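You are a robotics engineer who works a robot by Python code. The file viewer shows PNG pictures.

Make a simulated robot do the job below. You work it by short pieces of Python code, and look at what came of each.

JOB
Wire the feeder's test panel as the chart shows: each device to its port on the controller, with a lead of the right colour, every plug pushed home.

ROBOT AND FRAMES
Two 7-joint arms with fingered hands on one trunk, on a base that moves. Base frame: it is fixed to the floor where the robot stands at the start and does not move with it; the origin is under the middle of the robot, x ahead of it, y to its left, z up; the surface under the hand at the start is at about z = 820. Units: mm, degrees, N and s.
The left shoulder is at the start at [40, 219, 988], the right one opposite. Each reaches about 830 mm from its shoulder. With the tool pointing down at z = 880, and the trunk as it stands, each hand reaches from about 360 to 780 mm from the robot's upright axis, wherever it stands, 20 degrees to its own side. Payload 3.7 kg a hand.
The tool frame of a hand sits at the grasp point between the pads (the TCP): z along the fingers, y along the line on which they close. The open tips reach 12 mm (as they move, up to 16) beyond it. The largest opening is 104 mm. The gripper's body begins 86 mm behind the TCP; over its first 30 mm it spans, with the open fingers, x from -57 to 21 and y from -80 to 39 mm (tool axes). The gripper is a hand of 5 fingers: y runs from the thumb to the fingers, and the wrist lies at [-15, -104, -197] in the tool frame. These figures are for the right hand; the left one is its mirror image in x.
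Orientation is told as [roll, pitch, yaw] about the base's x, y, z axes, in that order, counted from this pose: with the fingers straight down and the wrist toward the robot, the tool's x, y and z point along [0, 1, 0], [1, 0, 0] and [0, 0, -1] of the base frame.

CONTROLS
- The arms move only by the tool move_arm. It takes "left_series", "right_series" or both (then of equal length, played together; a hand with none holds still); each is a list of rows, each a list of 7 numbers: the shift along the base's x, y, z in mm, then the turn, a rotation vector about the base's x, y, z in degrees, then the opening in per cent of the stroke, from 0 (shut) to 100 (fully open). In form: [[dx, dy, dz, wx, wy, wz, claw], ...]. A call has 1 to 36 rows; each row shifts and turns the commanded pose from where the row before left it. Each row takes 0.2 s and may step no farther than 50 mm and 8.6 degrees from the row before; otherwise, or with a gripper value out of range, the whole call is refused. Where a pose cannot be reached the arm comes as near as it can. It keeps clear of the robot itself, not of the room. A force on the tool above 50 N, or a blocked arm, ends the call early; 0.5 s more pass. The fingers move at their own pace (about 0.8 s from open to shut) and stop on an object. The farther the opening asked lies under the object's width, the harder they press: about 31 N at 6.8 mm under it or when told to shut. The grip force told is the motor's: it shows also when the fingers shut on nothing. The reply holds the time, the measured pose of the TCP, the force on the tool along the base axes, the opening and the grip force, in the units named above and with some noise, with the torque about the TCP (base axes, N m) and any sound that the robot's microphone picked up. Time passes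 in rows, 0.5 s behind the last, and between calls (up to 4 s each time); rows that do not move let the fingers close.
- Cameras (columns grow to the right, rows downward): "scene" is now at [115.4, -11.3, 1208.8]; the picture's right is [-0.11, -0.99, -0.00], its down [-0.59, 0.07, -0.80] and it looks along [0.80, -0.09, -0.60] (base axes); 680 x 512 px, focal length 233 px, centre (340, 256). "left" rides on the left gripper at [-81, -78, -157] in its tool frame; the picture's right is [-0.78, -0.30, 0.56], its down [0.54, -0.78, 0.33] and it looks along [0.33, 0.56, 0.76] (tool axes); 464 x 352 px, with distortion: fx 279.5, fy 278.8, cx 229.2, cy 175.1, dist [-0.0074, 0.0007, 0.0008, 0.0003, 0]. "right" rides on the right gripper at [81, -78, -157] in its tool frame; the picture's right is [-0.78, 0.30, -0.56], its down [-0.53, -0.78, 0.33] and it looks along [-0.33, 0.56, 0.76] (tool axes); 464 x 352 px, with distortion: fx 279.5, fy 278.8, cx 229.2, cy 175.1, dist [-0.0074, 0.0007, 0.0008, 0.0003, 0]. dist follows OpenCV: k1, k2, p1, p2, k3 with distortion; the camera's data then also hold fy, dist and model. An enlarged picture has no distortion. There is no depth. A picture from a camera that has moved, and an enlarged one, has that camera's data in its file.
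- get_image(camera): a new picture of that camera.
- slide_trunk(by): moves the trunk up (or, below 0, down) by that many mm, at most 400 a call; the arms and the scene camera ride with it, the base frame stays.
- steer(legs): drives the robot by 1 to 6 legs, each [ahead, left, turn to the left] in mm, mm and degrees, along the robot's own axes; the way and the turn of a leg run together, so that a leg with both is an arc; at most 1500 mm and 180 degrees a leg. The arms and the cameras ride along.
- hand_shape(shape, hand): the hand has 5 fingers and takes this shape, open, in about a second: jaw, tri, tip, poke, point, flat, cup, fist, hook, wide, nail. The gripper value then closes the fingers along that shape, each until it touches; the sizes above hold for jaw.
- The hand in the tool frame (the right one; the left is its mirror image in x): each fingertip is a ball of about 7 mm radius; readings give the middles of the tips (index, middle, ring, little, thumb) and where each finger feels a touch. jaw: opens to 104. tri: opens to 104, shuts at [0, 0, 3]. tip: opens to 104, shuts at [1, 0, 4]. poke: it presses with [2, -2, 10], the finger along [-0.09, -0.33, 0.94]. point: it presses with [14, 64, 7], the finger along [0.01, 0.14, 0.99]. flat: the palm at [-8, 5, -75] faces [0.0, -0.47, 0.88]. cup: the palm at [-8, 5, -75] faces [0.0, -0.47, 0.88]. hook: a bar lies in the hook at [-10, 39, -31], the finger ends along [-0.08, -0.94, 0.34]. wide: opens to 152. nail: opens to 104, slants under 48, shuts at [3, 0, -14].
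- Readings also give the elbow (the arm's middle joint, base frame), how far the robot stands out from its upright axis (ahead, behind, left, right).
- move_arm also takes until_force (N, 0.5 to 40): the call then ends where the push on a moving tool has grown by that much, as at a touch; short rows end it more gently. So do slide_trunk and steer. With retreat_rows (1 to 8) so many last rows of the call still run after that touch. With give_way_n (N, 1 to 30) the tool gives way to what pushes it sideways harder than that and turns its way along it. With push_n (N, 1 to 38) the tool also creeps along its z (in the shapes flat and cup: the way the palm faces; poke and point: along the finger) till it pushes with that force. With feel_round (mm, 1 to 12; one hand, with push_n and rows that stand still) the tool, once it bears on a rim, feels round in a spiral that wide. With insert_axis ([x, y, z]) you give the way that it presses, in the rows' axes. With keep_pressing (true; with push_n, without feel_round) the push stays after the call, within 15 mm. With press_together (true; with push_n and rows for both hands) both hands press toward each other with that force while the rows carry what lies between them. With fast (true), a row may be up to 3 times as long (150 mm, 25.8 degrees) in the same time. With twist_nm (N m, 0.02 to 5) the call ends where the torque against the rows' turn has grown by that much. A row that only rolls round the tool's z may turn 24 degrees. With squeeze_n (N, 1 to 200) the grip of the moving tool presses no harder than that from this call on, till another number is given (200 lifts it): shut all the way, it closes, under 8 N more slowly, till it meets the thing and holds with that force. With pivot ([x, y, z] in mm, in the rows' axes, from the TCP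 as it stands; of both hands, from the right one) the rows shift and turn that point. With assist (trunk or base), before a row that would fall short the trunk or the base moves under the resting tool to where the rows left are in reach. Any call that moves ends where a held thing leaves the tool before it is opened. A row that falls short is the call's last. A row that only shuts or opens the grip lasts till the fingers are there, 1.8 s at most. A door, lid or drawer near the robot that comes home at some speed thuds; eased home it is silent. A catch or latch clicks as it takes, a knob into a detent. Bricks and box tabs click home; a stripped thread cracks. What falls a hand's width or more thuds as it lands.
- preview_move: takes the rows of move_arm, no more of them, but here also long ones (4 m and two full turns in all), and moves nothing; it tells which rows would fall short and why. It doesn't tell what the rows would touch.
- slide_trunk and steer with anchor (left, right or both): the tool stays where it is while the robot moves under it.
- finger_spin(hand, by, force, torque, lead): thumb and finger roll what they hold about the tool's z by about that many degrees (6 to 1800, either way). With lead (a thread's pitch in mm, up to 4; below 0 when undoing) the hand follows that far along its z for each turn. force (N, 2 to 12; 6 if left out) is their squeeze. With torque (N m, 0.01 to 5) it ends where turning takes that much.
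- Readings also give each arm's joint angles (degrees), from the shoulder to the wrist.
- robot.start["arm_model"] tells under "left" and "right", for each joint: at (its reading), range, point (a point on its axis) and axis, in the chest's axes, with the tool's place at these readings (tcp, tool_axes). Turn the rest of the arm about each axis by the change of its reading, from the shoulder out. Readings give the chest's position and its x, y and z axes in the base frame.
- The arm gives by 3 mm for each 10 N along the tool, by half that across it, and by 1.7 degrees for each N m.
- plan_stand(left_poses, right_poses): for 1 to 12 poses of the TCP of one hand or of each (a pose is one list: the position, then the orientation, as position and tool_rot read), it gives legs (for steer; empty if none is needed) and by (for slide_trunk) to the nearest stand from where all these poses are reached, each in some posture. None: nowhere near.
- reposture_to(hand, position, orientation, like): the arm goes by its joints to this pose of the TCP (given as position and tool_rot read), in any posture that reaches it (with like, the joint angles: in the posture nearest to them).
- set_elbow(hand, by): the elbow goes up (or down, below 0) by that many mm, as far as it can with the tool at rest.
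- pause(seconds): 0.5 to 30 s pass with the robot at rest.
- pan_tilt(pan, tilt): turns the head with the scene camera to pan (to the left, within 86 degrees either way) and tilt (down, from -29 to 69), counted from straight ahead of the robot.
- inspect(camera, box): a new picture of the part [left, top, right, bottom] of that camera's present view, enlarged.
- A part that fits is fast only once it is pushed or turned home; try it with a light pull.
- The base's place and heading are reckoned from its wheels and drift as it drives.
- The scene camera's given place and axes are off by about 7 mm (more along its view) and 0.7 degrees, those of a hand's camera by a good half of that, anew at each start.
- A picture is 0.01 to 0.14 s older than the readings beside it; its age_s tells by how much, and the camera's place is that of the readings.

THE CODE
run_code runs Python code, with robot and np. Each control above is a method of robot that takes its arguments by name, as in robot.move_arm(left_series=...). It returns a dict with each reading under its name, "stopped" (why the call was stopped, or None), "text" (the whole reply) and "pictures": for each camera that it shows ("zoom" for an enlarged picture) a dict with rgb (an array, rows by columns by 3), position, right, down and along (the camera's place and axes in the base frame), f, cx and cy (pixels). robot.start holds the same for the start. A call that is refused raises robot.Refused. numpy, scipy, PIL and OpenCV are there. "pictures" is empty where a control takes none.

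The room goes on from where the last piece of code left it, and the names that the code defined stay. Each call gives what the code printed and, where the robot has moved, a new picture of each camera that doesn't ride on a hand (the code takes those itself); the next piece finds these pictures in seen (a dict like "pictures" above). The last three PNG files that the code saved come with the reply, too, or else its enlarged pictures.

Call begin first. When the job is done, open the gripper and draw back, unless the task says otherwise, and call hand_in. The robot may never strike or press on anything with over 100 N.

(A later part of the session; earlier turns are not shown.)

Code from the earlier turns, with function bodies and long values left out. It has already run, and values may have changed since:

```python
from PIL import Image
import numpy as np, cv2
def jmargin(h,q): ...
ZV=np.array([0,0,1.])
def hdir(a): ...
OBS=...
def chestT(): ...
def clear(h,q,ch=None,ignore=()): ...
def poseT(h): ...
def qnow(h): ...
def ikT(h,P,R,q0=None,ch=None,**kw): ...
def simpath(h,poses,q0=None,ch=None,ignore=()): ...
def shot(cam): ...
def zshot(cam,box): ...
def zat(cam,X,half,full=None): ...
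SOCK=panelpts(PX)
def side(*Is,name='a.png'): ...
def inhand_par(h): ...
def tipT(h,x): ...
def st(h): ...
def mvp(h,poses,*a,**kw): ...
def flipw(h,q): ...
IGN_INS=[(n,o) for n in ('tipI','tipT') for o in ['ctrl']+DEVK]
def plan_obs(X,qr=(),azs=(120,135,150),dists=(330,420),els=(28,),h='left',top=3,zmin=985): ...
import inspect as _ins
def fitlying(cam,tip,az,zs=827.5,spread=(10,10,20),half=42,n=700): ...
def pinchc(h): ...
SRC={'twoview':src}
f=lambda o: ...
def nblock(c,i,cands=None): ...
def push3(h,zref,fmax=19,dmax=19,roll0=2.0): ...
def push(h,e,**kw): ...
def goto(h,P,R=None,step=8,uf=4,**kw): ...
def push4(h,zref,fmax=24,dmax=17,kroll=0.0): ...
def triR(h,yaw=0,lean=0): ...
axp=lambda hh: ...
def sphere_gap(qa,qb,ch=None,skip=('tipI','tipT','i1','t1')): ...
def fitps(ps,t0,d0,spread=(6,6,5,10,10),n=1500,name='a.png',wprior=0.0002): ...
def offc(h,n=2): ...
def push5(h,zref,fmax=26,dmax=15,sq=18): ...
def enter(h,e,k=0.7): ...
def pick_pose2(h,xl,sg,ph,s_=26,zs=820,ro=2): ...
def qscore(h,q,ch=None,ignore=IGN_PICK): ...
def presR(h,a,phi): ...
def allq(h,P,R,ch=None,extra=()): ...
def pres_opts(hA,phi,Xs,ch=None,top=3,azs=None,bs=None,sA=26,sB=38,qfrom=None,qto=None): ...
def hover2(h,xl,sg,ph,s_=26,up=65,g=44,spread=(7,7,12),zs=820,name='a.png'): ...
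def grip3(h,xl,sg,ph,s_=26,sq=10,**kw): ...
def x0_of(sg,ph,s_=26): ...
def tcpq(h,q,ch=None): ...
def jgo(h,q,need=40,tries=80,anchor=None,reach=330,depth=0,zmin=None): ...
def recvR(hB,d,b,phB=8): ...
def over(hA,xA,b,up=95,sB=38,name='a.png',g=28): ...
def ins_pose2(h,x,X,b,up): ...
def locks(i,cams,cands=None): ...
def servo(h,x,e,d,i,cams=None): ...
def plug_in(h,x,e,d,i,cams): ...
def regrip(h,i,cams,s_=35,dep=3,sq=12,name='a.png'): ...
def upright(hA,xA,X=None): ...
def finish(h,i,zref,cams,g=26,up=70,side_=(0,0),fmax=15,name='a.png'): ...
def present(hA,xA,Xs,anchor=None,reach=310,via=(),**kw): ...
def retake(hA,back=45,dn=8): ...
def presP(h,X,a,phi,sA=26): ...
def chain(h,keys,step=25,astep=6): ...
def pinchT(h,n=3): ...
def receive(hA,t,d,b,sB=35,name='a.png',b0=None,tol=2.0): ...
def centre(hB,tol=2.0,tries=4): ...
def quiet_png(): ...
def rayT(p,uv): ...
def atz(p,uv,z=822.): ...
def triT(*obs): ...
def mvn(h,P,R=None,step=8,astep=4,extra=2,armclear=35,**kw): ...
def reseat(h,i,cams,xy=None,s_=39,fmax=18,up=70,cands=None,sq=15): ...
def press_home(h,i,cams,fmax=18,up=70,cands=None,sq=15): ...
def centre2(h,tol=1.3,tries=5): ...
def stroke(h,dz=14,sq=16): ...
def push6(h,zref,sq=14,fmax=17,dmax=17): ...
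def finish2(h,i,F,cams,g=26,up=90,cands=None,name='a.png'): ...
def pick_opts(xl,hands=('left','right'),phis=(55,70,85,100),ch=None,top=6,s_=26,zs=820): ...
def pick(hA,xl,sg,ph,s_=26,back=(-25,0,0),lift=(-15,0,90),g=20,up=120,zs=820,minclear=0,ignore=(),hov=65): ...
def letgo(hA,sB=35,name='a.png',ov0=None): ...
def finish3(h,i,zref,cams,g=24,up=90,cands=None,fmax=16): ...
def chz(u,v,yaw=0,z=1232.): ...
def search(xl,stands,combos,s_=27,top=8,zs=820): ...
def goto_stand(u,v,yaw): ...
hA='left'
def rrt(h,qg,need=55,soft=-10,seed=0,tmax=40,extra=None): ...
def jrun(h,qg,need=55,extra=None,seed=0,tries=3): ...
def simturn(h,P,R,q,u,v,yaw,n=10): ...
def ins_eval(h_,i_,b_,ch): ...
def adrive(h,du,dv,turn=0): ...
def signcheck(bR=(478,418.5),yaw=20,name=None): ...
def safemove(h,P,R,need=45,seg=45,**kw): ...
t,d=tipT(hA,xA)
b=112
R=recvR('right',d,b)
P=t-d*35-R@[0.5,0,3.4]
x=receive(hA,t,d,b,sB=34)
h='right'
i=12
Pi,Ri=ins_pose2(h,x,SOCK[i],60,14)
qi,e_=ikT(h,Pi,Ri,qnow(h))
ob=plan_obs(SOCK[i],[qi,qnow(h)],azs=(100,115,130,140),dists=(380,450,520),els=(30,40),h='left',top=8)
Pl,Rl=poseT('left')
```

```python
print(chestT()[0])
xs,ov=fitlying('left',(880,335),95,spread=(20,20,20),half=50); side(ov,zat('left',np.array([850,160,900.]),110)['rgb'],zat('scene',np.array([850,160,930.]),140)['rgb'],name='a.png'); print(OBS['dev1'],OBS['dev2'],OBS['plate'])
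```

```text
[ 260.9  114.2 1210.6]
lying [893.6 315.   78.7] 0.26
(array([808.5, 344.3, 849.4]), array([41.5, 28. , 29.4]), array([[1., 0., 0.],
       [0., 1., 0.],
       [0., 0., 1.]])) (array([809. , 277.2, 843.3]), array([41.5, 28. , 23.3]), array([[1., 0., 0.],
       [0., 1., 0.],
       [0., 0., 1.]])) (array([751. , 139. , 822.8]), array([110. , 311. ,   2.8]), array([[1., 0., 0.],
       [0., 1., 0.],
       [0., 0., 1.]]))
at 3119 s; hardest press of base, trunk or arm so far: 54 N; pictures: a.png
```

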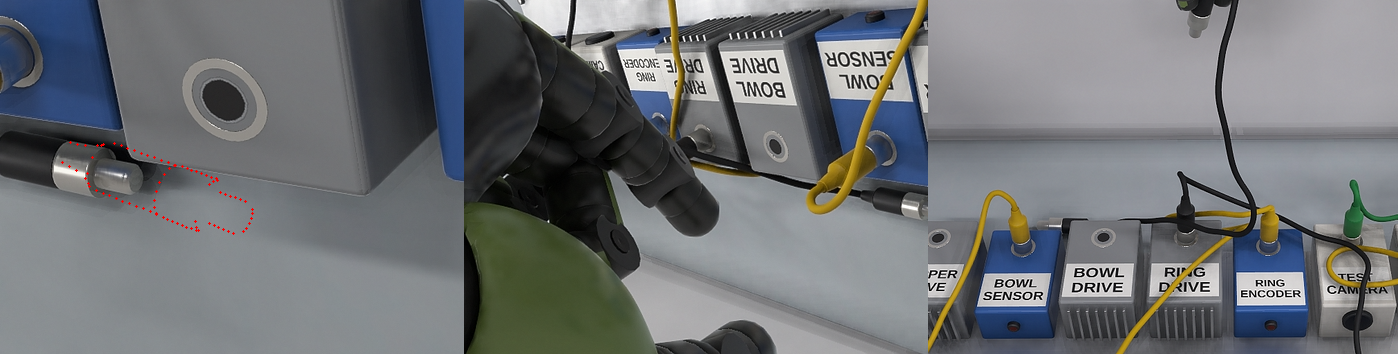

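```python
import inspect as _i2
names=[k for k,v in globals().items() if callable(v) and getattr(v,'__module__',None) in (None,'__main__') or (callable(v) and hasattr(v,'__code__') and v.__globals__ is globals())]
out=[]
for k in names:
    try:
        out.append(k+str(_i2.signature(globals()[k])))
    except Exception as e:
        pass
print('; '.join(out))
print(st('right')); print(st('left'))
```

```text
, center=0.0); ik(h, P, R, q0=None, ch=None, **kw); jmargin(h, q); lookpose(h, cpos, target, roll); repost(h, P, R, like=None); un(u, v); hdir(a); graspR(h, d, e, phi); insR(h, az, phi=45); pickR(h, az, phi=45); chT(u, v, z, hd=0); best(h, P, R, ch); st(h); box(lo, hi); sdbox(pts, b); chestT(); spheres(h, q, ch); clear(h, q, ch=None, ignore=()); poseT(h); qnow(h); ikT(h, P, R, q0=None, ch=None, **kw); interp(P0, R0_, P1, R1, step=40, astep=7); torows(P0, R0_, poses, g); simpath(h, poses, q0=None, ch=None, ignore=()); mv(h, *wps, g=None, step=40, astep=7, minclear=4, ignore=(), dry=False, extra=0, quiet=False, force=False, **kw); repostT(h, P, R, like); jpath_clear(h, q1, n=20); rel(h, d, n=1, g=None, **kw); touch(h); rollR(R, d, a); camT(p, cam, corr=None); projT(p, X, corr=None); rayT(p, uv); onzT(p, u, v, z); shot(cam); zshot(cam, box); zat(cam, X, half, full=None); ortho(p, c, hu, hv, z, res); grid(im, us, vs, step=10, marks=()); findsock(p, X, search=14, res=0.25, radii=(10.1, 7.7, 5.1)); visible(cam, full, X, m=15); collect(cam, idx=range(0, 18), thr=0.3); panelpts(x); res(y); look(cam, c, hu=45, hv=60, z=827.7, res=0.2, name='a.png', marks=()); tips(h); down_and_grip(h, tip, az, s_=30, phi=45, g=23, off=0, ro=2, sq=None, z0=846, lift=0.3); calib_scene(idx=range(0, 18), thr=0.28); plug_edges(o, tip, d, full=False); prep(p, X, sig_mm); escore(p, F, tip, d); fitplug(ps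, par2pose, x0, spread, prior=None, n=500, seed=0); overlay(p, tip, d, extra=()); side(*Is, name='a.png'); inhand_par(h); f(o); loc(x); lying_par(z=827.5); pinch(h); down(h, tip, az, s_=30, phi=45, g=23, off=0, ro=0, z0=850); measure(h, x0=[33, 3, 0, 45, 0], spread=[5, 5, 1.5, 15, 6], name='a.png', cams=None, show=True); minrot(a, b); ins_pose(h, x, X, az, up); tipT(h, x); seesock(h, X, search=7); heard(r); Fz(h, t=0.6); addplug(i); pickpose(h, tip, az, phi, s_=31, ro=1, zp=830.7, off=0); options(tip, az, hands=('right', 'left'), phis=(45, 55, 65, 75, 90, 105), ch=None); grip(h, tip, az, phi=47, s_=28, g=20, off=0, ro=1, zsurf=820, up=20, press=5.5, sq=18, minclear=0, ignore=(), lift=10); prev(h, *wps, step=40, astep=7); mvp(h, poses, *a, **kw); register(cam='scene', idx=None, search=14); drive(du, dv, turn=0); hover_fit(h, tip, az, phi, up=70, g=48, spread=(8, 8, 15), zs=827.5, name='a.png', back=15, n=700); slerp(Ra, Rb, t); align(h, x, i, az, up=5); depth(h, x, Y); enter(h, e, k=0.7); pushhome(h, zref); pulltest(h, x, Y); opt1(h, P, R, ch=None, ignore=[('tipI', 'table'), ('tipT', 'table'), ('c3', 'table'), ('c2', 'table'), ('c1', 'table'), ('i1', 'table'), ('t1', 'table')]); toq(h, P, R, seeds=None, minclear=25, fam=True, verbose=True); free_par(x); fit3(cams, x0, spread=(6, 6, 4, 12, 12), half=36, name='a.png', n=1500, prior=None); cmask(rgb, col); cross3(a, b); pr_(x); place(h, tip, az, phi, s_=29, via=(), zs=820, g=24, rise=60); armgap(qa, qb, ch=None); obspose(h, cpos, target, roll, off); plan_obs(X, qr=(), azs=(120, 135, 150), dists=(330, 420), els=(28,), h='left', top=3, zmin=985); calib_hand(cam, items); safe_toq(h, P, R, q=None, **kw); gapcheck(h, poses); _mvp(h, poses, g=None, minclear=4, ignore=(), dry=False, extra=0, quiet=False, force=False, **kw); tool2x(h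, tip, d); vert_par(x); twoview(h, x, i, cams=('right', 'left'), spread=(4, 4, 3, 8, 8), name='a.png', n=500, lock=True, wp=0.0012, deep=None, X=None, kp=1); step_to(h, x, e, d, up, rot=1.0); pair(i, name='a.png', cams=('right', 'left'), save=True); avg(h, n=3); todown(h, tip, az, phi=45, s_=29, g=21, off=0, ro=1, zsurf=820, up=20, ignore=(), minclear=0); putback(h); flipw(h, q); sweep(h, P, R, ch=None, stepd=7, n=22); elbowT(h, q, ch=None); choose(h, keys, ch=None, ignore=[('tipI', 'table'), ('tipT', 'table'), ('c3', 'table'), ('c2', 'table'), ('c1', 'table'), ('i1', 'table'), ('t1', 'table')], verbose=True, first_only=False); refit(h, xl, phi, sp=(14, 14, 25)); seg_clear(h, qa, qb, n=10); jgo(h, q, need=40, tries=80, anchor=None, reach=330, depth=0, zmin=None); lockp(p, X, search=7); other(h); servo(h, x, e, d, i, cams=None); push(h, e, **kw); push2(h, zref, fmax=22, dmax=14); seat(h, zref, fmax=14, dmax=16); pull(h, zref, F); release(h, i, g=30, far=(45, 75)); goq(h, P, R, keys=(), need=40, **kw); close_here(h, press=5.5, sq=18, lift=10); viewfrom(h, cpos, target, rolls=(-120, -90, -60, -30, 0, 30, 60, 90, 120), offs=(10, 25), go=True); plan_insert(h, i, phi, azs=(-20, -10, 0, 10, 20, 30), s_=30); insert(h, x, e, d, i, cams=None); unload(h, F); setobs(i, qlist, h='left', azs=(110, 122, 135), dists=(380, 450), els=(27,), k=0); upr(p, I=None); pts_arm(h, q); jrows(h, q1, n); set_sign(bR, yaw); qcl(h, q, ch, oth); seg2(h, qa, qb, n); shut(h, press=6, sq=16, sq0=6, pre=4); grip2(h, tip, az, phi=50, s_=29, g=20, off=0, ro=2, zsurf=820, up=20, press=6, sq=16, minclear=0, ignore=(), lift=10); walk(co); fitlying(cam, tip, az, zs=827.5, spread=(10, 10, 20), half=42, n=700); carve(pics, col, lo, hi, res=3, tol=2.5, name='a.png', need=None); pathq(h, q, keys); pinchc(h); plug_model(o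, tip, d); occl(h, p, tip, d, shift=0); fitstand(i, cams, dep=5, name='a.png', h=None); rollpush(h, ang, dz, lat=(0, 0)); ptip(tip, az, s_); mkkeys(h, xl, phi, i, azI, via=(), up=110, back=45); nblock(c, i, cands=None); push3(h, zref, fmax=19, dmax=19, roll0=2.0); push4(h, zref, fmax=24, dmax=17, kroll=0.0); triR(h, yaw=0, lean=0); axp(hh); sphere_gap(qa, qb, ch=None, skip=('tipI', 'tipT', 'i1', 't1')); fitps(ps, t0, d0, spread=(6, 6, 5, 10, 10), n=1500, name='a.png', wprior=0.0002); mvn(h, P, R=None, step=8, astep=4, extra=2, armclear=35, **kw); offc(h, n=2); push5(h, zref, fmax=26, dmax=15, sq=13); finish(h, i, zref, cams, g=26, up=70, side_=(0, 0), fmax=15, name='a.png'); pick_pose2(h, xl, sg, ph, s_=26, zs=820, ro=2); qscore(h, q, ch=None, ignore=[('tipI', 'table'), ('tipT', 'table'), ('c3', 'table'), ('c2', 'table'), ('c1', 'table'), ('i1', 'table'), ('t1', 'table')]); pick_opts(xl, hands=('left', 'right'), phis=(55, 70, 85, 100), ch=None, top=6, s_=26, zs=820); presR(h, a, phi); pres_opts(hA, phi, Xs, ch=None, top=3, azs=None, bs=None, sA=26, sB=38, qfrom=None, qto=None); allq(h, P, R, ch=None, extra=()); hover2(h, xl, sg, ph, s_=26, up=65, g=44, spread=(7, 7, 12), zs=820, name='a.png'); grip3(h, xl, sg, ph, s_=26, sq=10, **kw); x0_of(sg, ph, s_=26); tcpq(h, q, ch=None); present(hA, xA, Xs, anchor=None, reach=310, via=(), **kw); recvR(hB, d, b, phB=8); over(hA, xA, b, up=95, sB=38, name='a.png', g=28); receive(hA, t, d, b, sB=35, name='a.png', b0=None, tol=2.0); ins_pose2(h, x, X, b, up); locks(i, cams, cands=None); plug_in(h, x, e, d, i, cams); regrip(h, i, cams, s_=35, dep=3, sq=12, name='a.png'); upright(hA, xA, X=None); retake(hA, back=45, dn=8); centre(hB, tol=2.0, tries=4); letgo(hA, sB=35, name='a.png', ov0=None); pick(hA, xl, sg, ph, s_=26, back=(-25, 0, 0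), lift=(-15, 0, 90), g=20, up=120, zs=820, minclear=0, ignore=(), hov=65); presP(h, X, a, phi, sA=26); chain(h, keys, step=25, astep=6); pinchT(h, n=3); quiet_png(); atz(p, uv, z=822.0); triT(*obs); reseat(h, i, cams, xy=None, s_=39, fmax=18, up=70, cands=None, sq=15); press_home(h, i, cams, fmax=18, up=70, cands=None, sq=15); centre2(h, tol=1.3, tries=5); stroke(h, dz=14, sq=16); push6(h, zref, sq=14, fmax=17, dmax=17); finish2(h, i, F, cams, g=26, up=90, cands=None, name='a.png'); finish3(h, i, zref, cams, g=24, up=90, cands=None, fmax=16); chz(u, v, yaw=0, z=1232.0); search(xl, stands, combos, s_=27, top=8, zs=820); goto_stand(u, v, yaw); rrt(h, qg, need=55, soft=-10, seed=0, tmax=40, extra=None); jrun(h, qg, need=55, extra=None, seed=0, tries=3); simturn(h, P, R, q, u, v, yaw, n=10); ins_eval(h_, i_, b_, ch); adrive(h, du, dv, turn=0); signcheck(bR=(478, 418.5), yaw=20, name=None); safemove(h, P, R, need=45, seg=45, **kw)
right T [ 861.7  126.4 1091.3] F [-0.7 -0.1 -0.3] w 8.6 gf 10.4 q [ 92   9 -79  38 129 -79 -89] clr (72.6, 'fore', 'wall') []
None
left T [ 774.9  377.9 1050.2] F [0.4 0.7 0. ] w 23.5 gf 0.1 q [100  66 -98  96 -58  65  50] clr (65.1, 'cam', 'sign') []
None
at 3119 s; hardest press of base, trunk or arm so far: 54 N; pictures: none, as the robot has not moved
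```

```python
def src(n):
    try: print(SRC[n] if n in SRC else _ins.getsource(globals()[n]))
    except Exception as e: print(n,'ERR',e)
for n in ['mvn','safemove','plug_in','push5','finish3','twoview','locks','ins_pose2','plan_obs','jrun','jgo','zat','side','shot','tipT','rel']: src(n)
```

```text
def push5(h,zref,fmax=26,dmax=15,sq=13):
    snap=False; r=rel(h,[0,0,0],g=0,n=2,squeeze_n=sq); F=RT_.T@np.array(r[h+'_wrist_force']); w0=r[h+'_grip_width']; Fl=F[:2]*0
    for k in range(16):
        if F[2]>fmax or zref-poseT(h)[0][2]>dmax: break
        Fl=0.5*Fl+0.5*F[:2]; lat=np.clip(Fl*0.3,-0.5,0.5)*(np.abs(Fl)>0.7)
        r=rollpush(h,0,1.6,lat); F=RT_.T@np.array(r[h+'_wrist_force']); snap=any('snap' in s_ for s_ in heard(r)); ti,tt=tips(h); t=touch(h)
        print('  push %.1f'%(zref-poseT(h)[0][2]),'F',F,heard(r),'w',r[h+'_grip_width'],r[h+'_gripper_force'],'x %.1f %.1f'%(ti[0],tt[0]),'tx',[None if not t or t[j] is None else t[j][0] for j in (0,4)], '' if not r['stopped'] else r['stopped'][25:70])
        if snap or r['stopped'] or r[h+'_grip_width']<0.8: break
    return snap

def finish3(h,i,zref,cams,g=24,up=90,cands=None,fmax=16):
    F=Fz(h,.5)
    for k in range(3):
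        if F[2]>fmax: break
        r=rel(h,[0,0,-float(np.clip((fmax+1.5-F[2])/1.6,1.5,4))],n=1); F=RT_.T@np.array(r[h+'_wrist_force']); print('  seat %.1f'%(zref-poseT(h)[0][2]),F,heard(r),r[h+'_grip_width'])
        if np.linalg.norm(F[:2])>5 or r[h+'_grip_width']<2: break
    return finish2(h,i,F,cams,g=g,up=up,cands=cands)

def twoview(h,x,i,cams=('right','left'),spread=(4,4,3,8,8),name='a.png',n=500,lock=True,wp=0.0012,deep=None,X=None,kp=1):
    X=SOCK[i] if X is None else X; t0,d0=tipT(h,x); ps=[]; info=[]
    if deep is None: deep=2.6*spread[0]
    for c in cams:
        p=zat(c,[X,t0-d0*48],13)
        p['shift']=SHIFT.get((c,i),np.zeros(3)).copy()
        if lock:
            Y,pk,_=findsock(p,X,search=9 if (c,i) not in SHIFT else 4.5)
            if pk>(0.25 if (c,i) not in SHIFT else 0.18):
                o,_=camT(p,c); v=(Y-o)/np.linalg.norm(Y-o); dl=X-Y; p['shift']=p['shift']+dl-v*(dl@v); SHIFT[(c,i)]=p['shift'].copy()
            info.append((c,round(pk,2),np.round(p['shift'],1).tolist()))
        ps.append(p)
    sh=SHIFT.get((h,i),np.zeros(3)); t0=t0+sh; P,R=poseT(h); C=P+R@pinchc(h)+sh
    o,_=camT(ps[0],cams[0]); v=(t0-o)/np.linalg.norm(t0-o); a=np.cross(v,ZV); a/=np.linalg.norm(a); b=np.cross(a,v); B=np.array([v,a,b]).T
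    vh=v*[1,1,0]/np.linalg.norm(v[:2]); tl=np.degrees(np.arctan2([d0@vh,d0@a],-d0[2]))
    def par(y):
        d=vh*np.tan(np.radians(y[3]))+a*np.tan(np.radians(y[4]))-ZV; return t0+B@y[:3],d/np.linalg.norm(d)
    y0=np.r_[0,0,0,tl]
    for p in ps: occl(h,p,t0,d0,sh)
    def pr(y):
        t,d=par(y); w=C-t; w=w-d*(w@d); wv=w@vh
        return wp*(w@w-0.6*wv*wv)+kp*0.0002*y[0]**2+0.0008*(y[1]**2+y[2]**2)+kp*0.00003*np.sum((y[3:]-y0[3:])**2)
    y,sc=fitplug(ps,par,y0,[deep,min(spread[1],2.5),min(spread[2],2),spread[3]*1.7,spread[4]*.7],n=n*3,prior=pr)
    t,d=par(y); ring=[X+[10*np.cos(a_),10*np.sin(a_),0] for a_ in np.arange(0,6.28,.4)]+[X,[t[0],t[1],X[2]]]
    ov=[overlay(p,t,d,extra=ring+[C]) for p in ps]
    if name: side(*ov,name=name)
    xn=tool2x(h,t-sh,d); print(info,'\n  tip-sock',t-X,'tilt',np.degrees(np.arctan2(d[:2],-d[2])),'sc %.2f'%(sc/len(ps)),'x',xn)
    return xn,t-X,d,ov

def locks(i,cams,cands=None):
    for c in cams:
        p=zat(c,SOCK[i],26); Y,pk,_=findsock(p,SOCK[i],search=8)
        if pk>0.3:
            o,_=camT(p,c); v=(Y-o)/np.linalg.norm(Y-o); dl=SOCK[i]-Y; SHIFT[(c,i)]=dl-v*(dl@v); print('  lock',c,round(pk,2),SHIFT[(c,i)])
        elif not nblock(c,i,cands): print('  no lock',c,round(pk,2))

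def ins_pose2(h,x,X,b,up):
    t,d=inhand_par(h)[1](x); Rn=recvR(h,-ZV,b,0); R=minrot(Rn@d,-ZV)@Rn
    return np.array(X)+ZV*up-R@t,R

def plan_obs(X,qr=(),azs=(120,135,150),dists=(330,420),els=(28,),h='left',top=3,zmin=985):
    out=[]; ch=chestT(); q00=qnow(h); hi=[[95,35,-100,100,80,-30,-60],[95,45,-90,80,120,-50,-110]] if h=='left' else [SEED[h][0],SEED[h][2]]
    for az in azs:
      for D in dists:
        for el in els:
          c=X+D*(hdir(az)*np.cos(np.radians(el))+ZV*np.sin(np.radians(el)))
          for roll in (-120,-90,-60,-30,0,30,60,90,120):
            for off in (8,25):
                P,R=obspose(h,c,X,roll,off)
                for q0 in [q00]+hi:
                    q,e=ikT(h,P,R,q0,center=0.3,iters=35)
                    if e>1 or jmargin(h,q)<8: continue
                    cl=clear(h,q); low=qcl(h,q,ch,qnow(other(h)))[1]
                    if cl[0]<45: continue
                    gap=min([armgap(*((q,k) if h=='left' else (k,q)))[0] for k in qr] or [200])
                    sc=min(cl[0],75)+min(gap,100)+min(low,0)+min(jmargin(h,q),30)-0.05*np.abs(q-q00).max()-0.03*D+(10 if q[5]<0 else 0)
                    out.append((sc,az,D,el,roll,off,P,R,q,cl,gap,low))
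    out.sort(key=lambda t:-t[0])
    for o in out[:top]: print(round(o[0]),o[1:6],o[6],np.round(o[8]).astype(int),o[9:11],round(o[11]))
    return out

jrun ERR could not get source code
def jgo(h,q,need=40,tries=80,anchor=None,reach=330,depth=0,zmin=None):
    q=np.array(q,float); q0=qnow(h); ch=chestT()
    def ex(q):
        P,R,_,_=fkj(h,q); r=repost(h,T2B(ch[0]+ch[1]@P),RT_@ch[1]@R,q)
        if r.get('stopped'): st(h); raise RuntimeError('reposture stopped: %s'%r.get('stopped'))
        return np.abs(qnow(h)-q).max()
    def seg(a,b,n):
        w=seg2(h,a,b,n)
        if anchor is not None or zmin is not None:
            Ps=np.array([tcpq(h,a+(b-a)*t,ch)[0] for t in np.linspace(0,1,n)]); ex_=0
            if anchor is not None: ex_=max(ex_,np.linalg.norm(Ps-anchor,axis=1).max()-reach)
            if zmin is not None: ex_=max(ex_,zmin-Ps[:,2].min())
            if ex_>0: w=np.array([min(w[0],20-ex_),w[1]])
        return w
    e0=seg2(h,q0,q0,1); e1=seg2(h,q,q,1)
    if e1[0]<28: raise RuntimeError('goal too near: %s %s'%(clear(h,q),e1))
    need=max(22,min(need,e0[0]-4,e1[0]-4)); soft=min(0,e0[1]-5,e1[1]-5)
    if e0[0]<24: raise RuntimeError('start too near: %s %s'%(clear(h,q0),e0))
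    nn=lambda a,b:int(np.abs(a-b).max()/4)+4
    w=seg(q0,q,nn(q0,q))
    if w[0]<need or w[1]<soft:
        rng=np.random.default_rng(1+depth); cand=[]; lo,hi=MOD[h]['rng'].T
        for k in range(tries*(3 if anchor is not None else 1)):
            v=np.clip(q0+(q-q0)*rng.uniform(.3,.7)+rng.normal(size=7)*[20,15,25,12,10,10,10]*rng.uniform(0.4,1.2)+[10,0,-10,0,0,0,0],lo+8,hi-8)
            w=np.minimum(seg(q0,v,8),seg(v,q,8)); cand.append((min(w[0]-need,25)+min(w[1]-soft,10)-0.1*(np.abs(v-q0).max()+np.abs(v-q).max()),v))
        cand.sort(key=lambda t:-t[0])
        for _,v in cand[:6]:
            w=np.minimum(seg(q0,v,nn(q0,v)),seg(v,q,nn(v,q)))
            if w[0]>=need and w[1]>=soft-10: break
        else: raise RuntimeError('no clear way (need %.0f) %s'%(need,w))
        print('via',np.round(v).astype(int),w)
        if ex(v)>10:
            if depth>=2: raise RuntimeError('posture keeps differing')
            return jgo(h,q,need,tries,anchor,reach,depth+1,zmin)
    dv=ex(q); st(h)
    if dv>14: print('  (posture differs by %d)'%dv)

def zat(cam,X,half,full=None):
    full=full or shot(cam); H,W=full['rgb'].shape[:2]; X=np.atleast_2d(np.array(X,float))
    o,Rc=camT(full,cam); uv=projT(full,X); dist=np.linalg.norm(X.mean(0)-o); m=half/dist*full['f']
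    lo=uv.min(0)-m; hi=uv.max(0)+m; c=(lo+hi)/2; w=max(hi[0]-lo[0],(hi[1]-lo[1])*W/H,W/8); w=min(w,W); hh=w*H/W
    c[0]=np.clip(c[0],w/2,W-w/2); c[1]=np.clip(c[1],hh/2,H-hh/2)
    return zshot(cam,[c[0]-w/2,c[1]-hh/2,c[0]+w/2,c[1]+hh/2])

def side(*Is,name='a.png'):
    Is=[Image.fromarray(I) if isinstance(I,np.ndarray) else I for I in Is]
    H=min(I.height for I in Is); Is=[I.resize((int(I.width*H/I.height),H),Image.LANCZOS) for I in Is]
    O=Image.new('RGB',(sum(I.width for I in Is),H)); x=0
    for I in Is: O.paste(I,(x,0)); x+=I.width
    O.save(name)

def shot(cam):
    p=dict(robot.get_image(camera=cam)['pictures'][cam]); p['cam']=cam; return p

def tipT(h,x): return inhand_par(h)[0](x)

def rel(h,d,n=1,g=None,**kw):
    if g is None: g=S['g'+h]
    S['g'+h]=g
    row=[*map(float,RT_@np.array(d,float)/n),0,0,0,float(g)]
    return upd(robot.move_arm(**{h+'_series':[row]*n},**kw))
at 3119 s; hardest press of base, trunk or arm so far: 54 N; pictures: none, as the robot has not moved
```

```python
from PIL import Image
ps=shot('scene'); pl=shot('left'); prr=shot('right')
z=zshot('scene',[140,60,440,290])
Image.fromarray(z['rgb']).save('a.png')
side(pl['rgb'],prr['rgb'],name='b.png')
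```

```text
at 3119 s; hardest press of base, trunk or arm so far: 54 N; pictures: a.png, b.png
```

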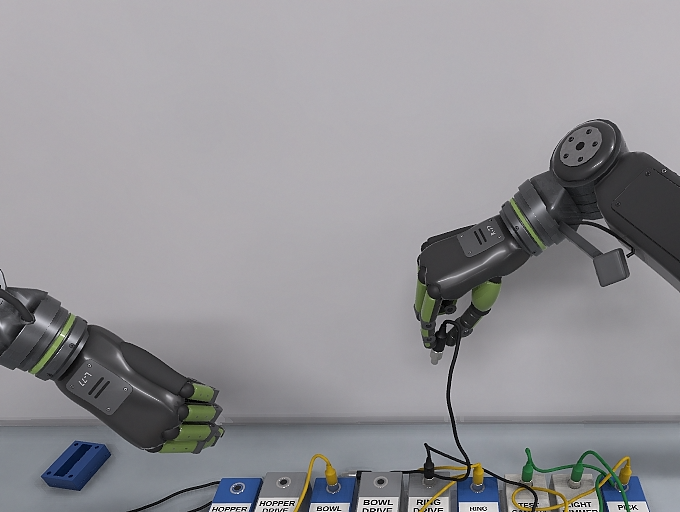

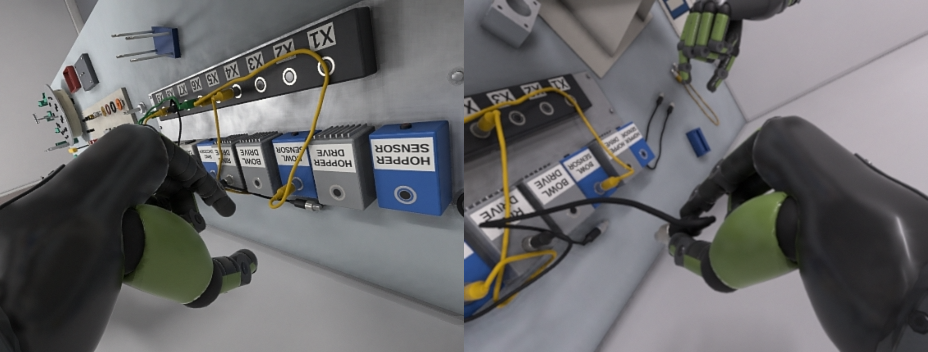

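```python
z=zat('scene',[[830,330,880],[830,20,880],[866,133,1060]],25)
Image.fromarray(z['rgb']).save('a.png')
z2=zat('right',[[850,300,860],[815,100,900],[880,133,860]],40)
Image.fromarray(z2['rgb']).save('b.png')
z3=zat('left',[[880,300,860],[815,100,900],[880,133,860]],40)
Image.fromarray(z3['rgb']).save('c.png')
```

```text
at 3119 s; hardest press of base, trunk or arm so far: 54 N; pictures: a.png, b.png, c.png
```

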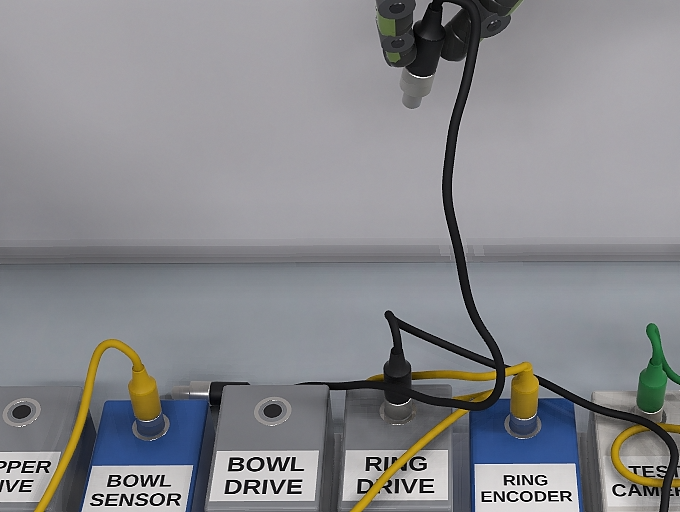

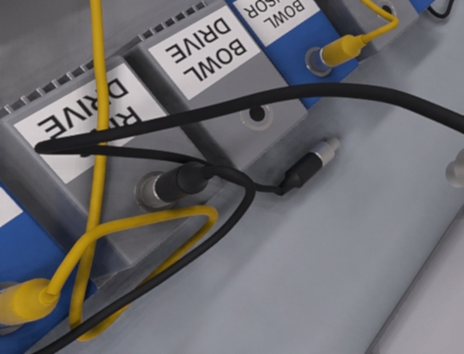

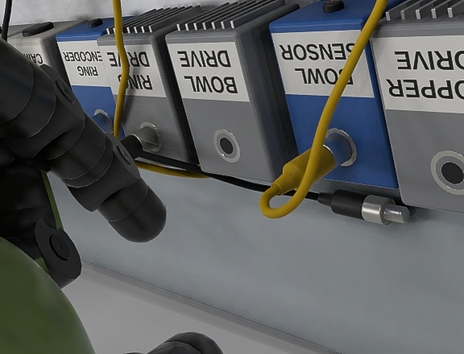

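```python
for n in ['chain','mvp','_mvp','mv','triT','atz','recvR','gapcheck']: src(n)
print(SRC.keys())
print(x, tipT('right',x))
for X,b in [((890,170,1130),80),((915,220,1220),60),((925,300,1270),60),((925,300,1200),60),((925,200,1100),60),((900,180,1000),60)]:
    P,R=ins_pose2('right',x,X,b,0); q,e=ikT('right',P,R,qnow('right')); print(X,b,np.round(P),round(e,1),np.round(q).astype(int),clear('right',q),sphere_gap(qnow('left'),q))
```

```text
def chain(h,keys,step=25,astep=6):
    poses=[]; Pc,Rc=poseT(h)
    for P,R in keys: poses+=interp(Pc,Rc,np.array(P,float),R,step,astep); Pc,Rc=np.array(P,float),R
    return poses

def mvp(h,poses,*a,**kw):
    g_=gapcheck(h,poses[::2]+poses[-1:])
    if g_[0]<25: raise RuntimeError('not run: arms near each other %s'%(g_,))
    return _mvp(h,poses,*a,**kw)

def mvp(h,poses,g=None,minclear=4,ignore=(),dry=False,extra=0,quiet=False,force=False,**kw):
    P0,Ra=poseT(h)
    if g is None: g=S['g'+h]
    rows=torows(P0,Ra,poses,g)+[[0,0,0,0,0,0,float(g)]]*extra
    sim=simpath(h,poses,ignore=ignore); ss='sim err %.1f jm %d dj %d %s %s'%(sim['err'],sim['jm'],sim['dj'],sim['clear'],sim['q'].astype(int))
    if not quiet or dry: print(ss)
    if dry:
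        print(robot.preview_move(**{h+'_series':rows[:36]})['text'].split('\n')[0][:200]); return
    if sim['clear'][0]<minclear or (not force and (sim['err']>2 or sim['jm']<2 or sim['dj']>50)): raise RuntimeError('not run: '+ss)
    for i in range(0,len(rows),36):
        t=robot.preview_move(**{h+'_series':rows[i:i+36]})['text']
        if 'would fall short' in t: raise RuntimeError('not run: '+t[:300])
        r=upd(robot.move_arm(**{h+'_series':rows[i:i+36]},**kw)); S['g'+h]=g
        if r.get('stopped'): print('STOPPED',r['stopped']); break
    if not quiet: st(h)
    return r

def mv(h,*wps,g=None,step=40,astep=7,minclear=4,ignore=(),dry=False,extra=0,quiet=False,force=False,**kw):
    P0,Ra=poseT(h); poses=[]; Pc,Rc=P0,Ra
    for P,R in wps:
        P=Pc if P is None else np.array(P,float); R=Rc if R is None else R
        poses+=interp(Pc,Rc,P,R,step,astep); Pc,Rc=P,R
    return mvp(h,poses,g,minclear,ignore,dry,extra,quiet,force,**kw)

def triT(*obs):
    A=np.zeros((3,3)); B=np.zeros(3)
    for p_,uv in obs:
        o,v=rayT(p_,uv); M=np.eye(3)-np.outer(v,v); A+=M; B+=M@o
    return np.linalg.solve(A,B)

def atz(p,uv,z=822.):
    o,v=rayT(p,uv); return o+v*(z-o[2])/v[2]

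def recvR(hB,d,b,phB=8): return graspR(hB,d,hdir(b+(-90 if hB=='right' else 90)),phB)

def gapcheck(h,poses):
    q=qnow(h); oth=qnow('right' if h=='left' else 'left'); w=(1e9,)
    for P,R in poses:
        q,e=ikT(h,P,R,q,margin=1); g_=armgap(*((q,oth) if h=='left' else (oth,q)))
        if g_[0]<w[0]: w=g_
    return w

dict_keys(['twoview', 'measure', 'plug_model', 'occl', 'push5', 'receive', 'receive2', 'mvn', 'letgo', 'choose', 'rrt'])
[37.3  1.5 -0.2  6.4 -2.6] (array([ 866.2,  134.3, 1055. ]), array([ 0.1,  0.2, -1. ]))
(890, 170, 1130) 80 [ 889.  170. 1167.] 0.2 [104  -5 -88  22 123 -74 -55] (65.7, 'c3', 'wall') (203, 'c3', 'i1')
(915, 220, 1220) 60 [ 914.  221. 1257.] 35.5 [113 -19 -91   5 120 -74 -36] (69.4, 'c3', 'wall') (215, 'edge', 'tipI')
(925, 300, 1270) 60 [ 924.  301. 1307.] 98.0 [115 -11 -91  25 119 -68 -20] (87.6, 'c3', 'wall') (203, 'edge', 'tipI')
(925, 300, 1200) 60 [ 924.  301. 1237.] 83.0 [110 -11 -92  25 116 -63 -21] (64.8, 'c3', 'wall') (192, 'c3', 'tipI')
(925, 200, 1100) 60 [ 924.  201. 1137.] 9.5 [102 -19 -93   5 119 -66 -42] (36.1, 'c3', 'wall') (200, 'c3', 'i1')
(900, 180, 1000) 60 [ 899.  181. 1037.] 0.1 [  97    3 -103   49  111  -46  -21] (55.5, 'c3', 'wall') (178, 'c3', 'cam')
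at 3119 s; hardest press of base, trunk or arm so far: 54 N; pictures: none, as the robot has not moved
```

```python
from scipy.spatial.transform import Rotation as Rot
def leanpose(h,x,X,b,lean,az=None):
    t,d=inhand_par(h)[1](x); P,R=ins_pose2(h,x,X,b,0); az=b if az is None else az
    ax=np.cross(-ZV,hdir(az)); R=Rot.from_rotvec(ax/np.linalg.norm(ax)*np.radians(lean)).as_matrix()@R
    return np.array(X,float)-R@t,R
q=qnow('right')
for X,b,l in [((890,170,1130),80,5),((905,220,1190),70,25),((925,260,1260),65,35),((930,280,1250),65,35),((930,280,1200),65,30),((930,220,1100),60,20),((920,180,1020),60,10),((900,180,980),60,0)]:
    P,R=leanpose('right',x,X,b,l,35); q,e=ikT('right',P,R,q); print(X,b,l,np.round(P),round(e,1),np.round(q).astype(int),clear('right',q),sphere_gap(qnow('left'),q))
```

```text
(890, 170, 1130) 80 5 [ 886.  169. 1167.] 0.0 [104   4 -88  40 121 -65 -49] (72.0, 'c3', 'wall') (202, 'c3', 'i1')
(905, 220, 1190) 70 25 [ 891.  212. 1224.] 0.0 [109  12 -94  64 109 -35 -25] (83.1, 'c3', 'wall') (212, 'c3', 'tipI')
(925, 260, 1260) 65 35 [ 906.  249. 1290.] 0.0 [114   7 -96  60 104 -26 -15] (76.2, 'c3', 'wall') (235, 'fore', 'i2')
(930, 280, 1250) 65 35 [ 911.  269. 1280.] 0.0 [112   3 -96  56 104 -25 -16] (71.2, 'c3', 'wall') (218, 'palm2', 'cam')
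(930, 280, 1200) 65 30 [ 913.  270. 1232.] 0.0 [109   2 -97  54 105 -27 -17] (64.7, 'c3', 'wall') (192, 'edge', 'cam')
(930, 220, 1100) 60 20 [ 918.  214. 1135.] 0.0 [ 105    8 -103   60  103  -28  -11] (51.6, 'c3', 'wall') (186, 'edge', 'cam')
(920, 180, 1020) 60 10 [ 913.  177. 1057.] 0.1 [  98    9 -104   58  107  -35  -18] (48.5, 'c3', 'wall') (192, 'c3', 'cam')
(900, 180, 980) 60 0 [ 899.  181. 1017.] 0.1 [  96    3 -104   49  111  -44  -21] (55.5, 'c3', 'wall') (170, 'c3', 'cam')
at 3119 s; hardest press of base, trunk or arm so far: 54 N; pictures: none, as the robot has not moved
```

```python
h='right'
K1=[leanpose(h,x,*a,35) for a in [((890,170,1130),80,5),((905,220,1190),70,25)]]
mvp(h,chain(h,K1,step=14,astep=4),minclear=35,extra=2)
z=zat('scene',[[830,330,860],[830,20,860],[900,220,1200]],25)
Image.fromarray(z['rgb']).save('a.png'); print(offc(h))
```

```text
sim err 0.0 jm 27 dj 5 (72.0, 'c3', 'wall') [109  12 -93  64 108 -35 -25]
right T [ 890.2  211.6 1226.9] F [ 0.2 -0.5 -0.2] w 8.6 gf 4.3 q [108  12 -93  65 107 -35 -24] clr (84.7, 'c3', 'wall') []
[-1.1  0.  -1.1]
at 3124 s; hardest press of base, trunk or arm so far: 54 N; pictures: scene, a.png
```

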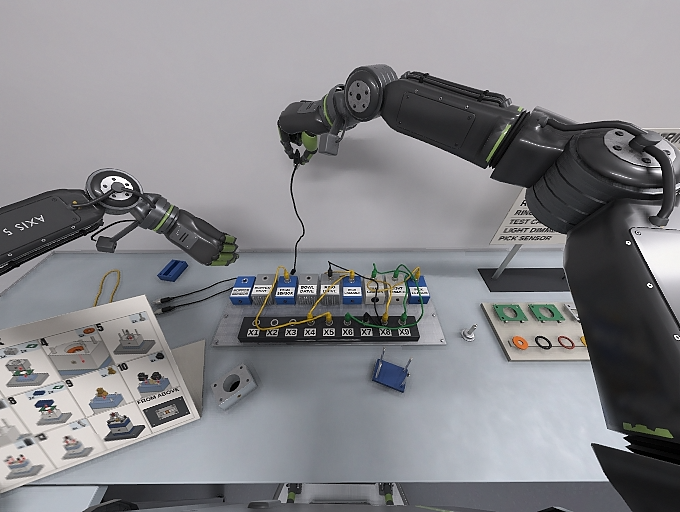

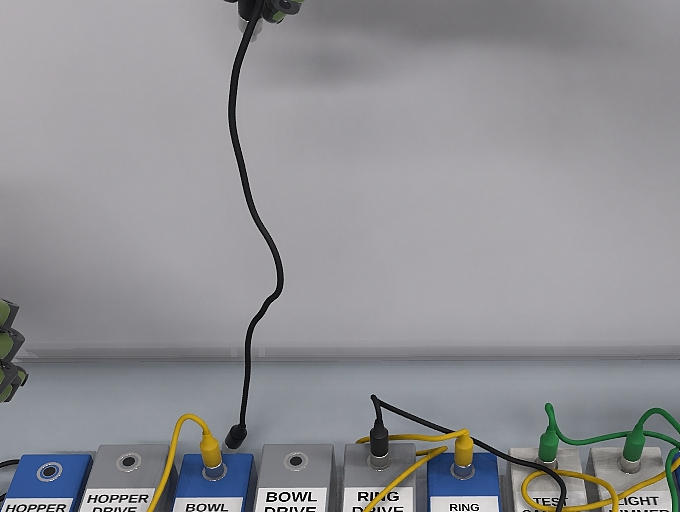

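```python
mvp(h,chain(h,[leanpose(h,x,(925,260,1255),65,33,35),leanpose(h,x,(940,300,1255),65,35,35)],step=10,astep=4),minclear=35,extra=3)
robot.pause(seconds=1.5)
z=zat('scene',[[900,300,860]],70); z3=zat('left',[[910,290,860]],80)
side(z['rgb'],z3['rgb'],name='a.png'); print(offc(h))
```

```text
sim err 0.2 jm 21 dj 2 (61.2, 'c3', 'wall') [110  -2 -92  48 104 -27 -21]
right T [ 923.4  287.7 1285.7] F [-0.5  0.2  0. ] w 10.8 gf 4.4 q [109  -1 -92  50 102 -26 -18] clr (61.4, 'c3', 'wall') []
[0.7 0.  0.5]
at 3135 s; hardest press of base, trunk or arm so far: 54 N; pictures: scene, a.png
```

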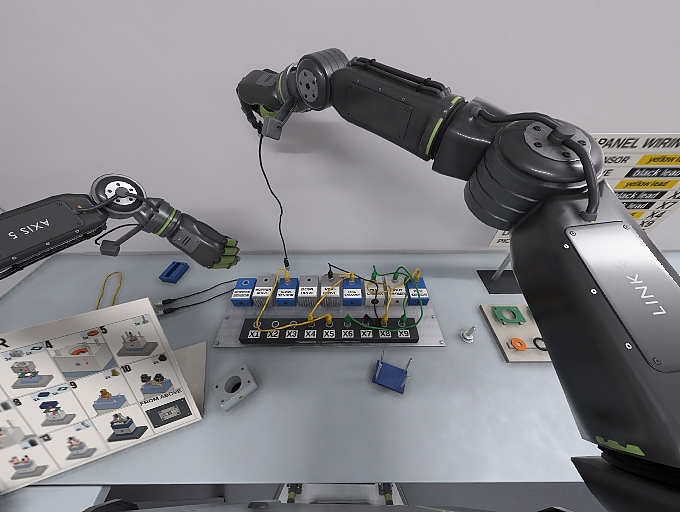

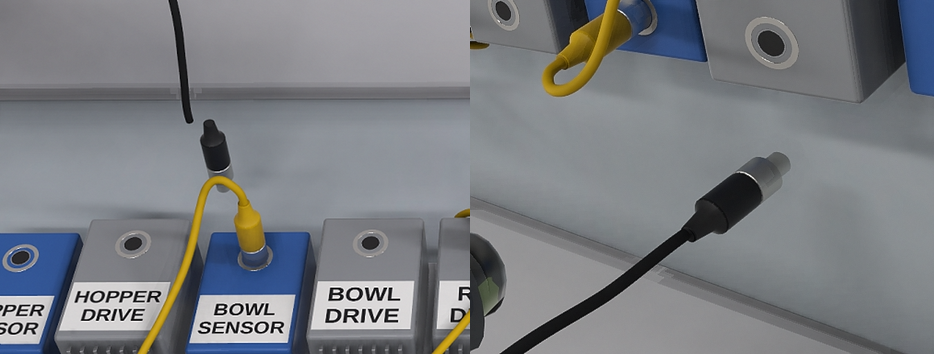

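```python
robot.pause(seconds=4)
z=zat('scene',[[900,300,860]],70); z3=zat('left',[[910,290,860]],80)
Image.fromarray(z['rgb']).save('a.png'); Image.fromarray(z3['rgb']).save('b.png'); print(offc(h)); st(h)
```

```text
[ 1.1  0.  -1. ]
right T [ 923.4  287.9 1285.8] F [ 0.1 -0.8 -0.2] w 10.8 gf 4.3 q [109  -1 -92  50 102 -26 -18] clr (61.4, 'c3', 'wall') []
at 3145 s; hardest press of base, trunk or arm so far: 54 N; pictures: scene, a.png, b.png
```

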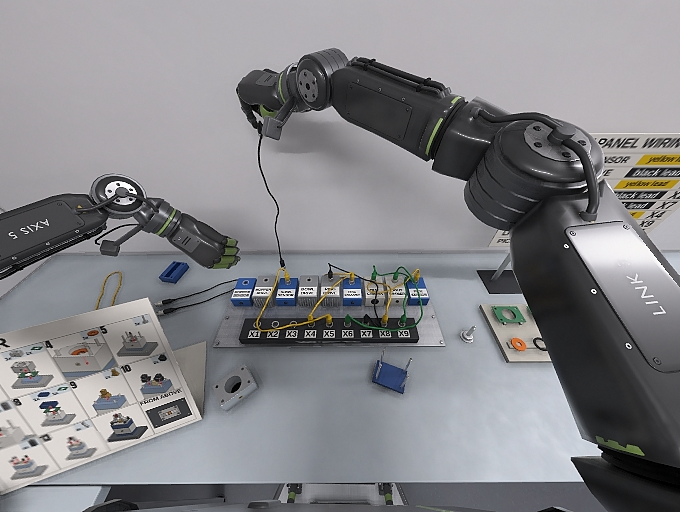

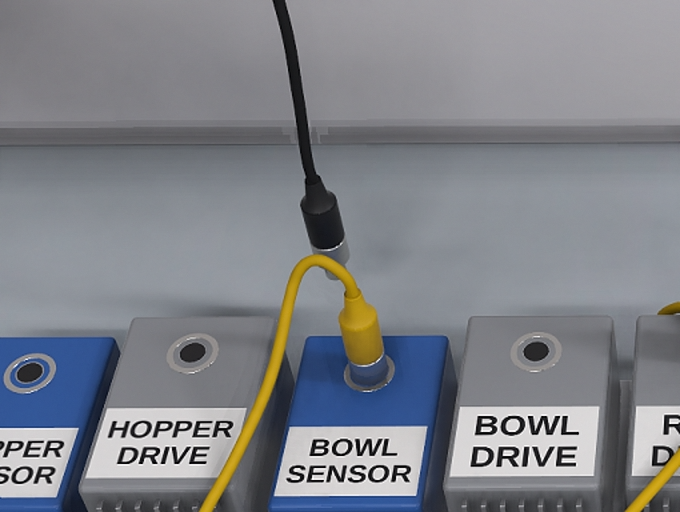

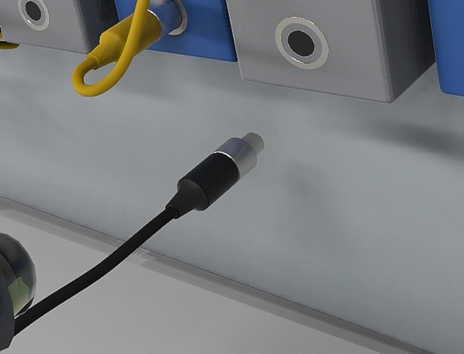

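```python
tp=triT((z,(336,279)),(z3,(259,138))); tl=triT((z,(313,178)),(z3,(172,212))); print(tp,tl,np.linalg.norm(tp-tl)); print(tipT(h,x))
```

```text
[891.2 302.7 853.7] [892.1 301.9 912.9] 59.266210251981455
(array([ 942.3,  299.3, 1255.7]), array([ 0.5,  0.3, -0.8]))
at 3145 s; hardest press of base, trunk or arm so far: 54 N; pictures: none, as the robot has not moved
```

```python
K=[leanpose(h,x,*a,35) for a in [((958,305,1255),65,35)]]
mvp(h,chain(h,K,step=3,astep=4),minclear=30,extra=3)
K=[leanpose(h,x,*a,35) for a in [((958,298,1220),65,34),((955,255,1185),65,32),((950,215,1150),62,28)]]
mvp(h,chain(h,K,step=6,astep=3),minclear=28,extra=2)
z=zat('scene',[[900,330,840],[900,150,900]],50); z3=zat('left',[[910,290,830]],90)
side(z['rgb'],z3['rgb'],name='a.png'); print(offc(h))
```

```text
sim err 0.2 jm 17 dj 3 (43.2, 'c3', 'wall') [106  -6 -87  39 106 -30 -29]
right T [ 938.4  294.2 1284.6] F [ 0.2  0.4 -1. ] w 10.8 gf 4.5 q [106  -6 -87  40 105 -30 -28] clr (45.1, 'c3', 'wall') []
sim err 0.1 jm 18 dj 1 (41.9, 'c3', 'wall') [102  11 -97  61  99 -25 -16]
right T [ 934.2  207.6 1181.4] F [-0.2 -0.8  0.2] w 10.9 gf 4.2 q [103  10 -98  62 100 -24 -16] clr (45.1, 'c3', 'wall') []
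[0.7 0.  0.5]
at 3153 s; hardest press of base, trunk or arm so far: 54 N; pictures: scene, a.png
```

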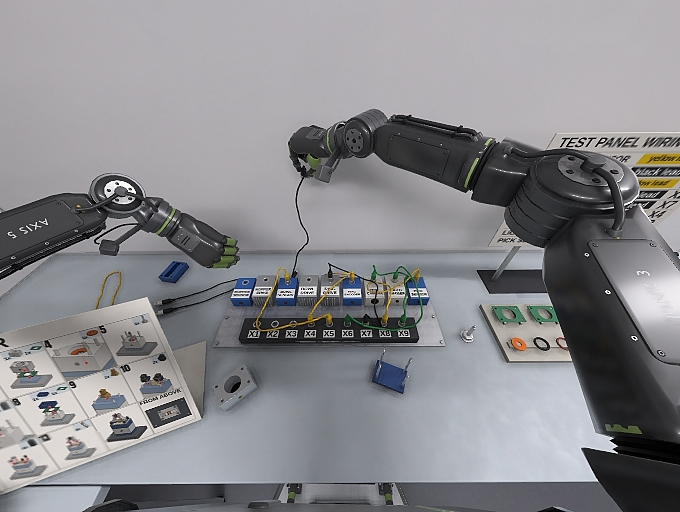

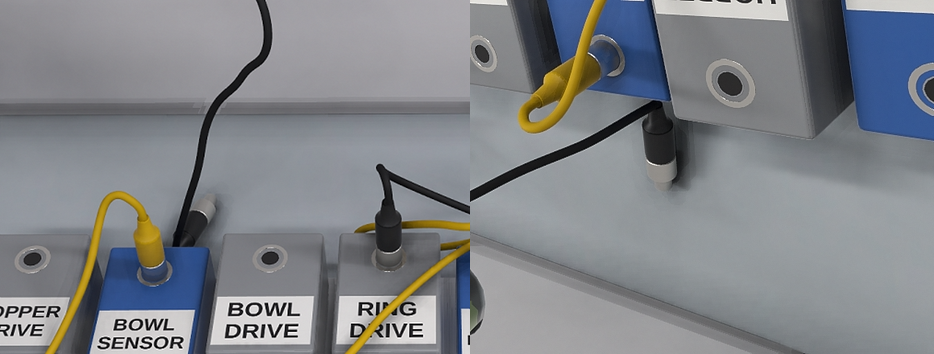

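```python
K=[leanpose(h,x,*a,35) for a in [((958,190,1180),62,30),((960,160,1190),62,30)]]
mvp(h,chain(h,K,step=5,astep=3),minclear=28,extra=2)
z=zat('scene',[[900,330,840],[900,150,900]],50); z3=zat('left',[[910,260,830]],90)
side(z['rgb'],z3['rgb'],name='a.png'); print(offc(h))
```

```text
sim err 0.1 jm 34 dj 2 (34.7, 'c3', 'wall') [103  18 -92  62 106 -29 -27]
right T [ 943.2  148.8 1224. ] F [ 0.1  0.1 -0.3] w 10.9 gf 4.7 q [104  18 -93  64 106 -28 -26] clr (37.4, 'c3', 'wall') []
[0.2 0.  0.1]
at 3160 s; hardest press of base, trunk or arm so far: 54 N; pictures: scene, a.png
```

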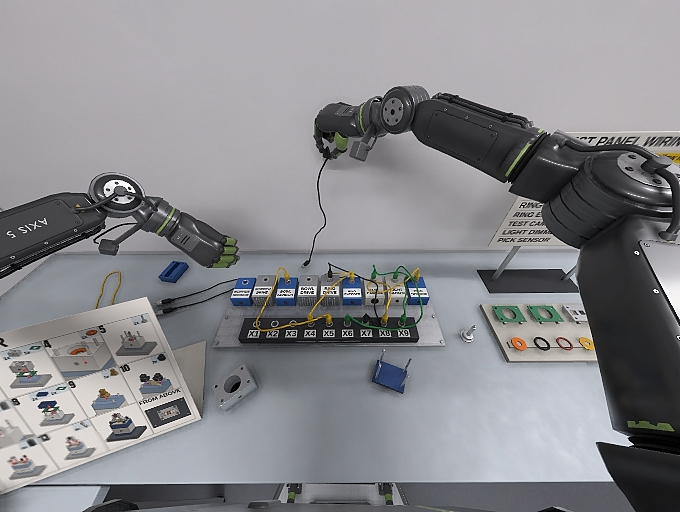

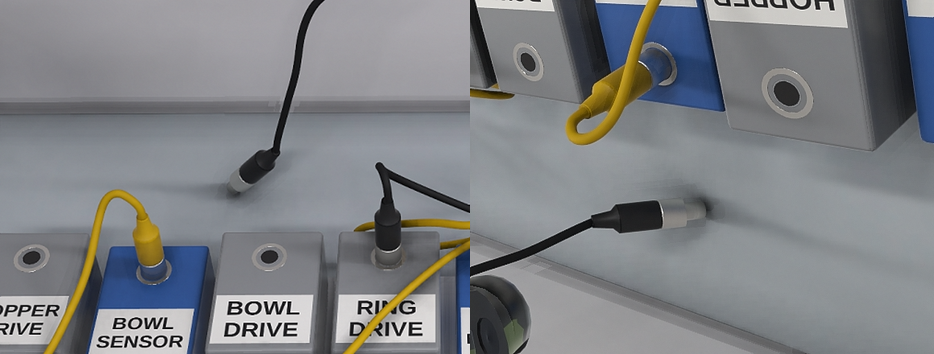

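```python
K=[leanpose(h,x,*a,35) for a in [((958,135,1160),62,29),((955,110,1120),62,27),((945,110,1070),60,20)]]
mvp(h,chain(h,K,step=6,astep=3),minclear=28,extra=2)
z=zat('scene',[[900,330,840],[900,80,980]],50); z3=zat('left',[[910,240,830]],110)
side(z['rgb'],z3['rgb'],name='a.png'); print(offc(h))
```

```text
sim err 0.1 jm 42 dj 1 (35.4, 'c3', 'wall') [ 97  23 -98  67 106 -29 -26]
right T [ 932.7  103.2 1105. ] F [ 0.2  0.4 -0.3] w 10.9 gf 4.1 q [ 96  23 -98  68 105 -27 -25] clr (39.1, 'c3', 'wall') []
[ 0.5  0.  -1. ]
at 3166 s; hardest press of base, trunk or arm so far: 54 N; pictures: scene, a.png
```

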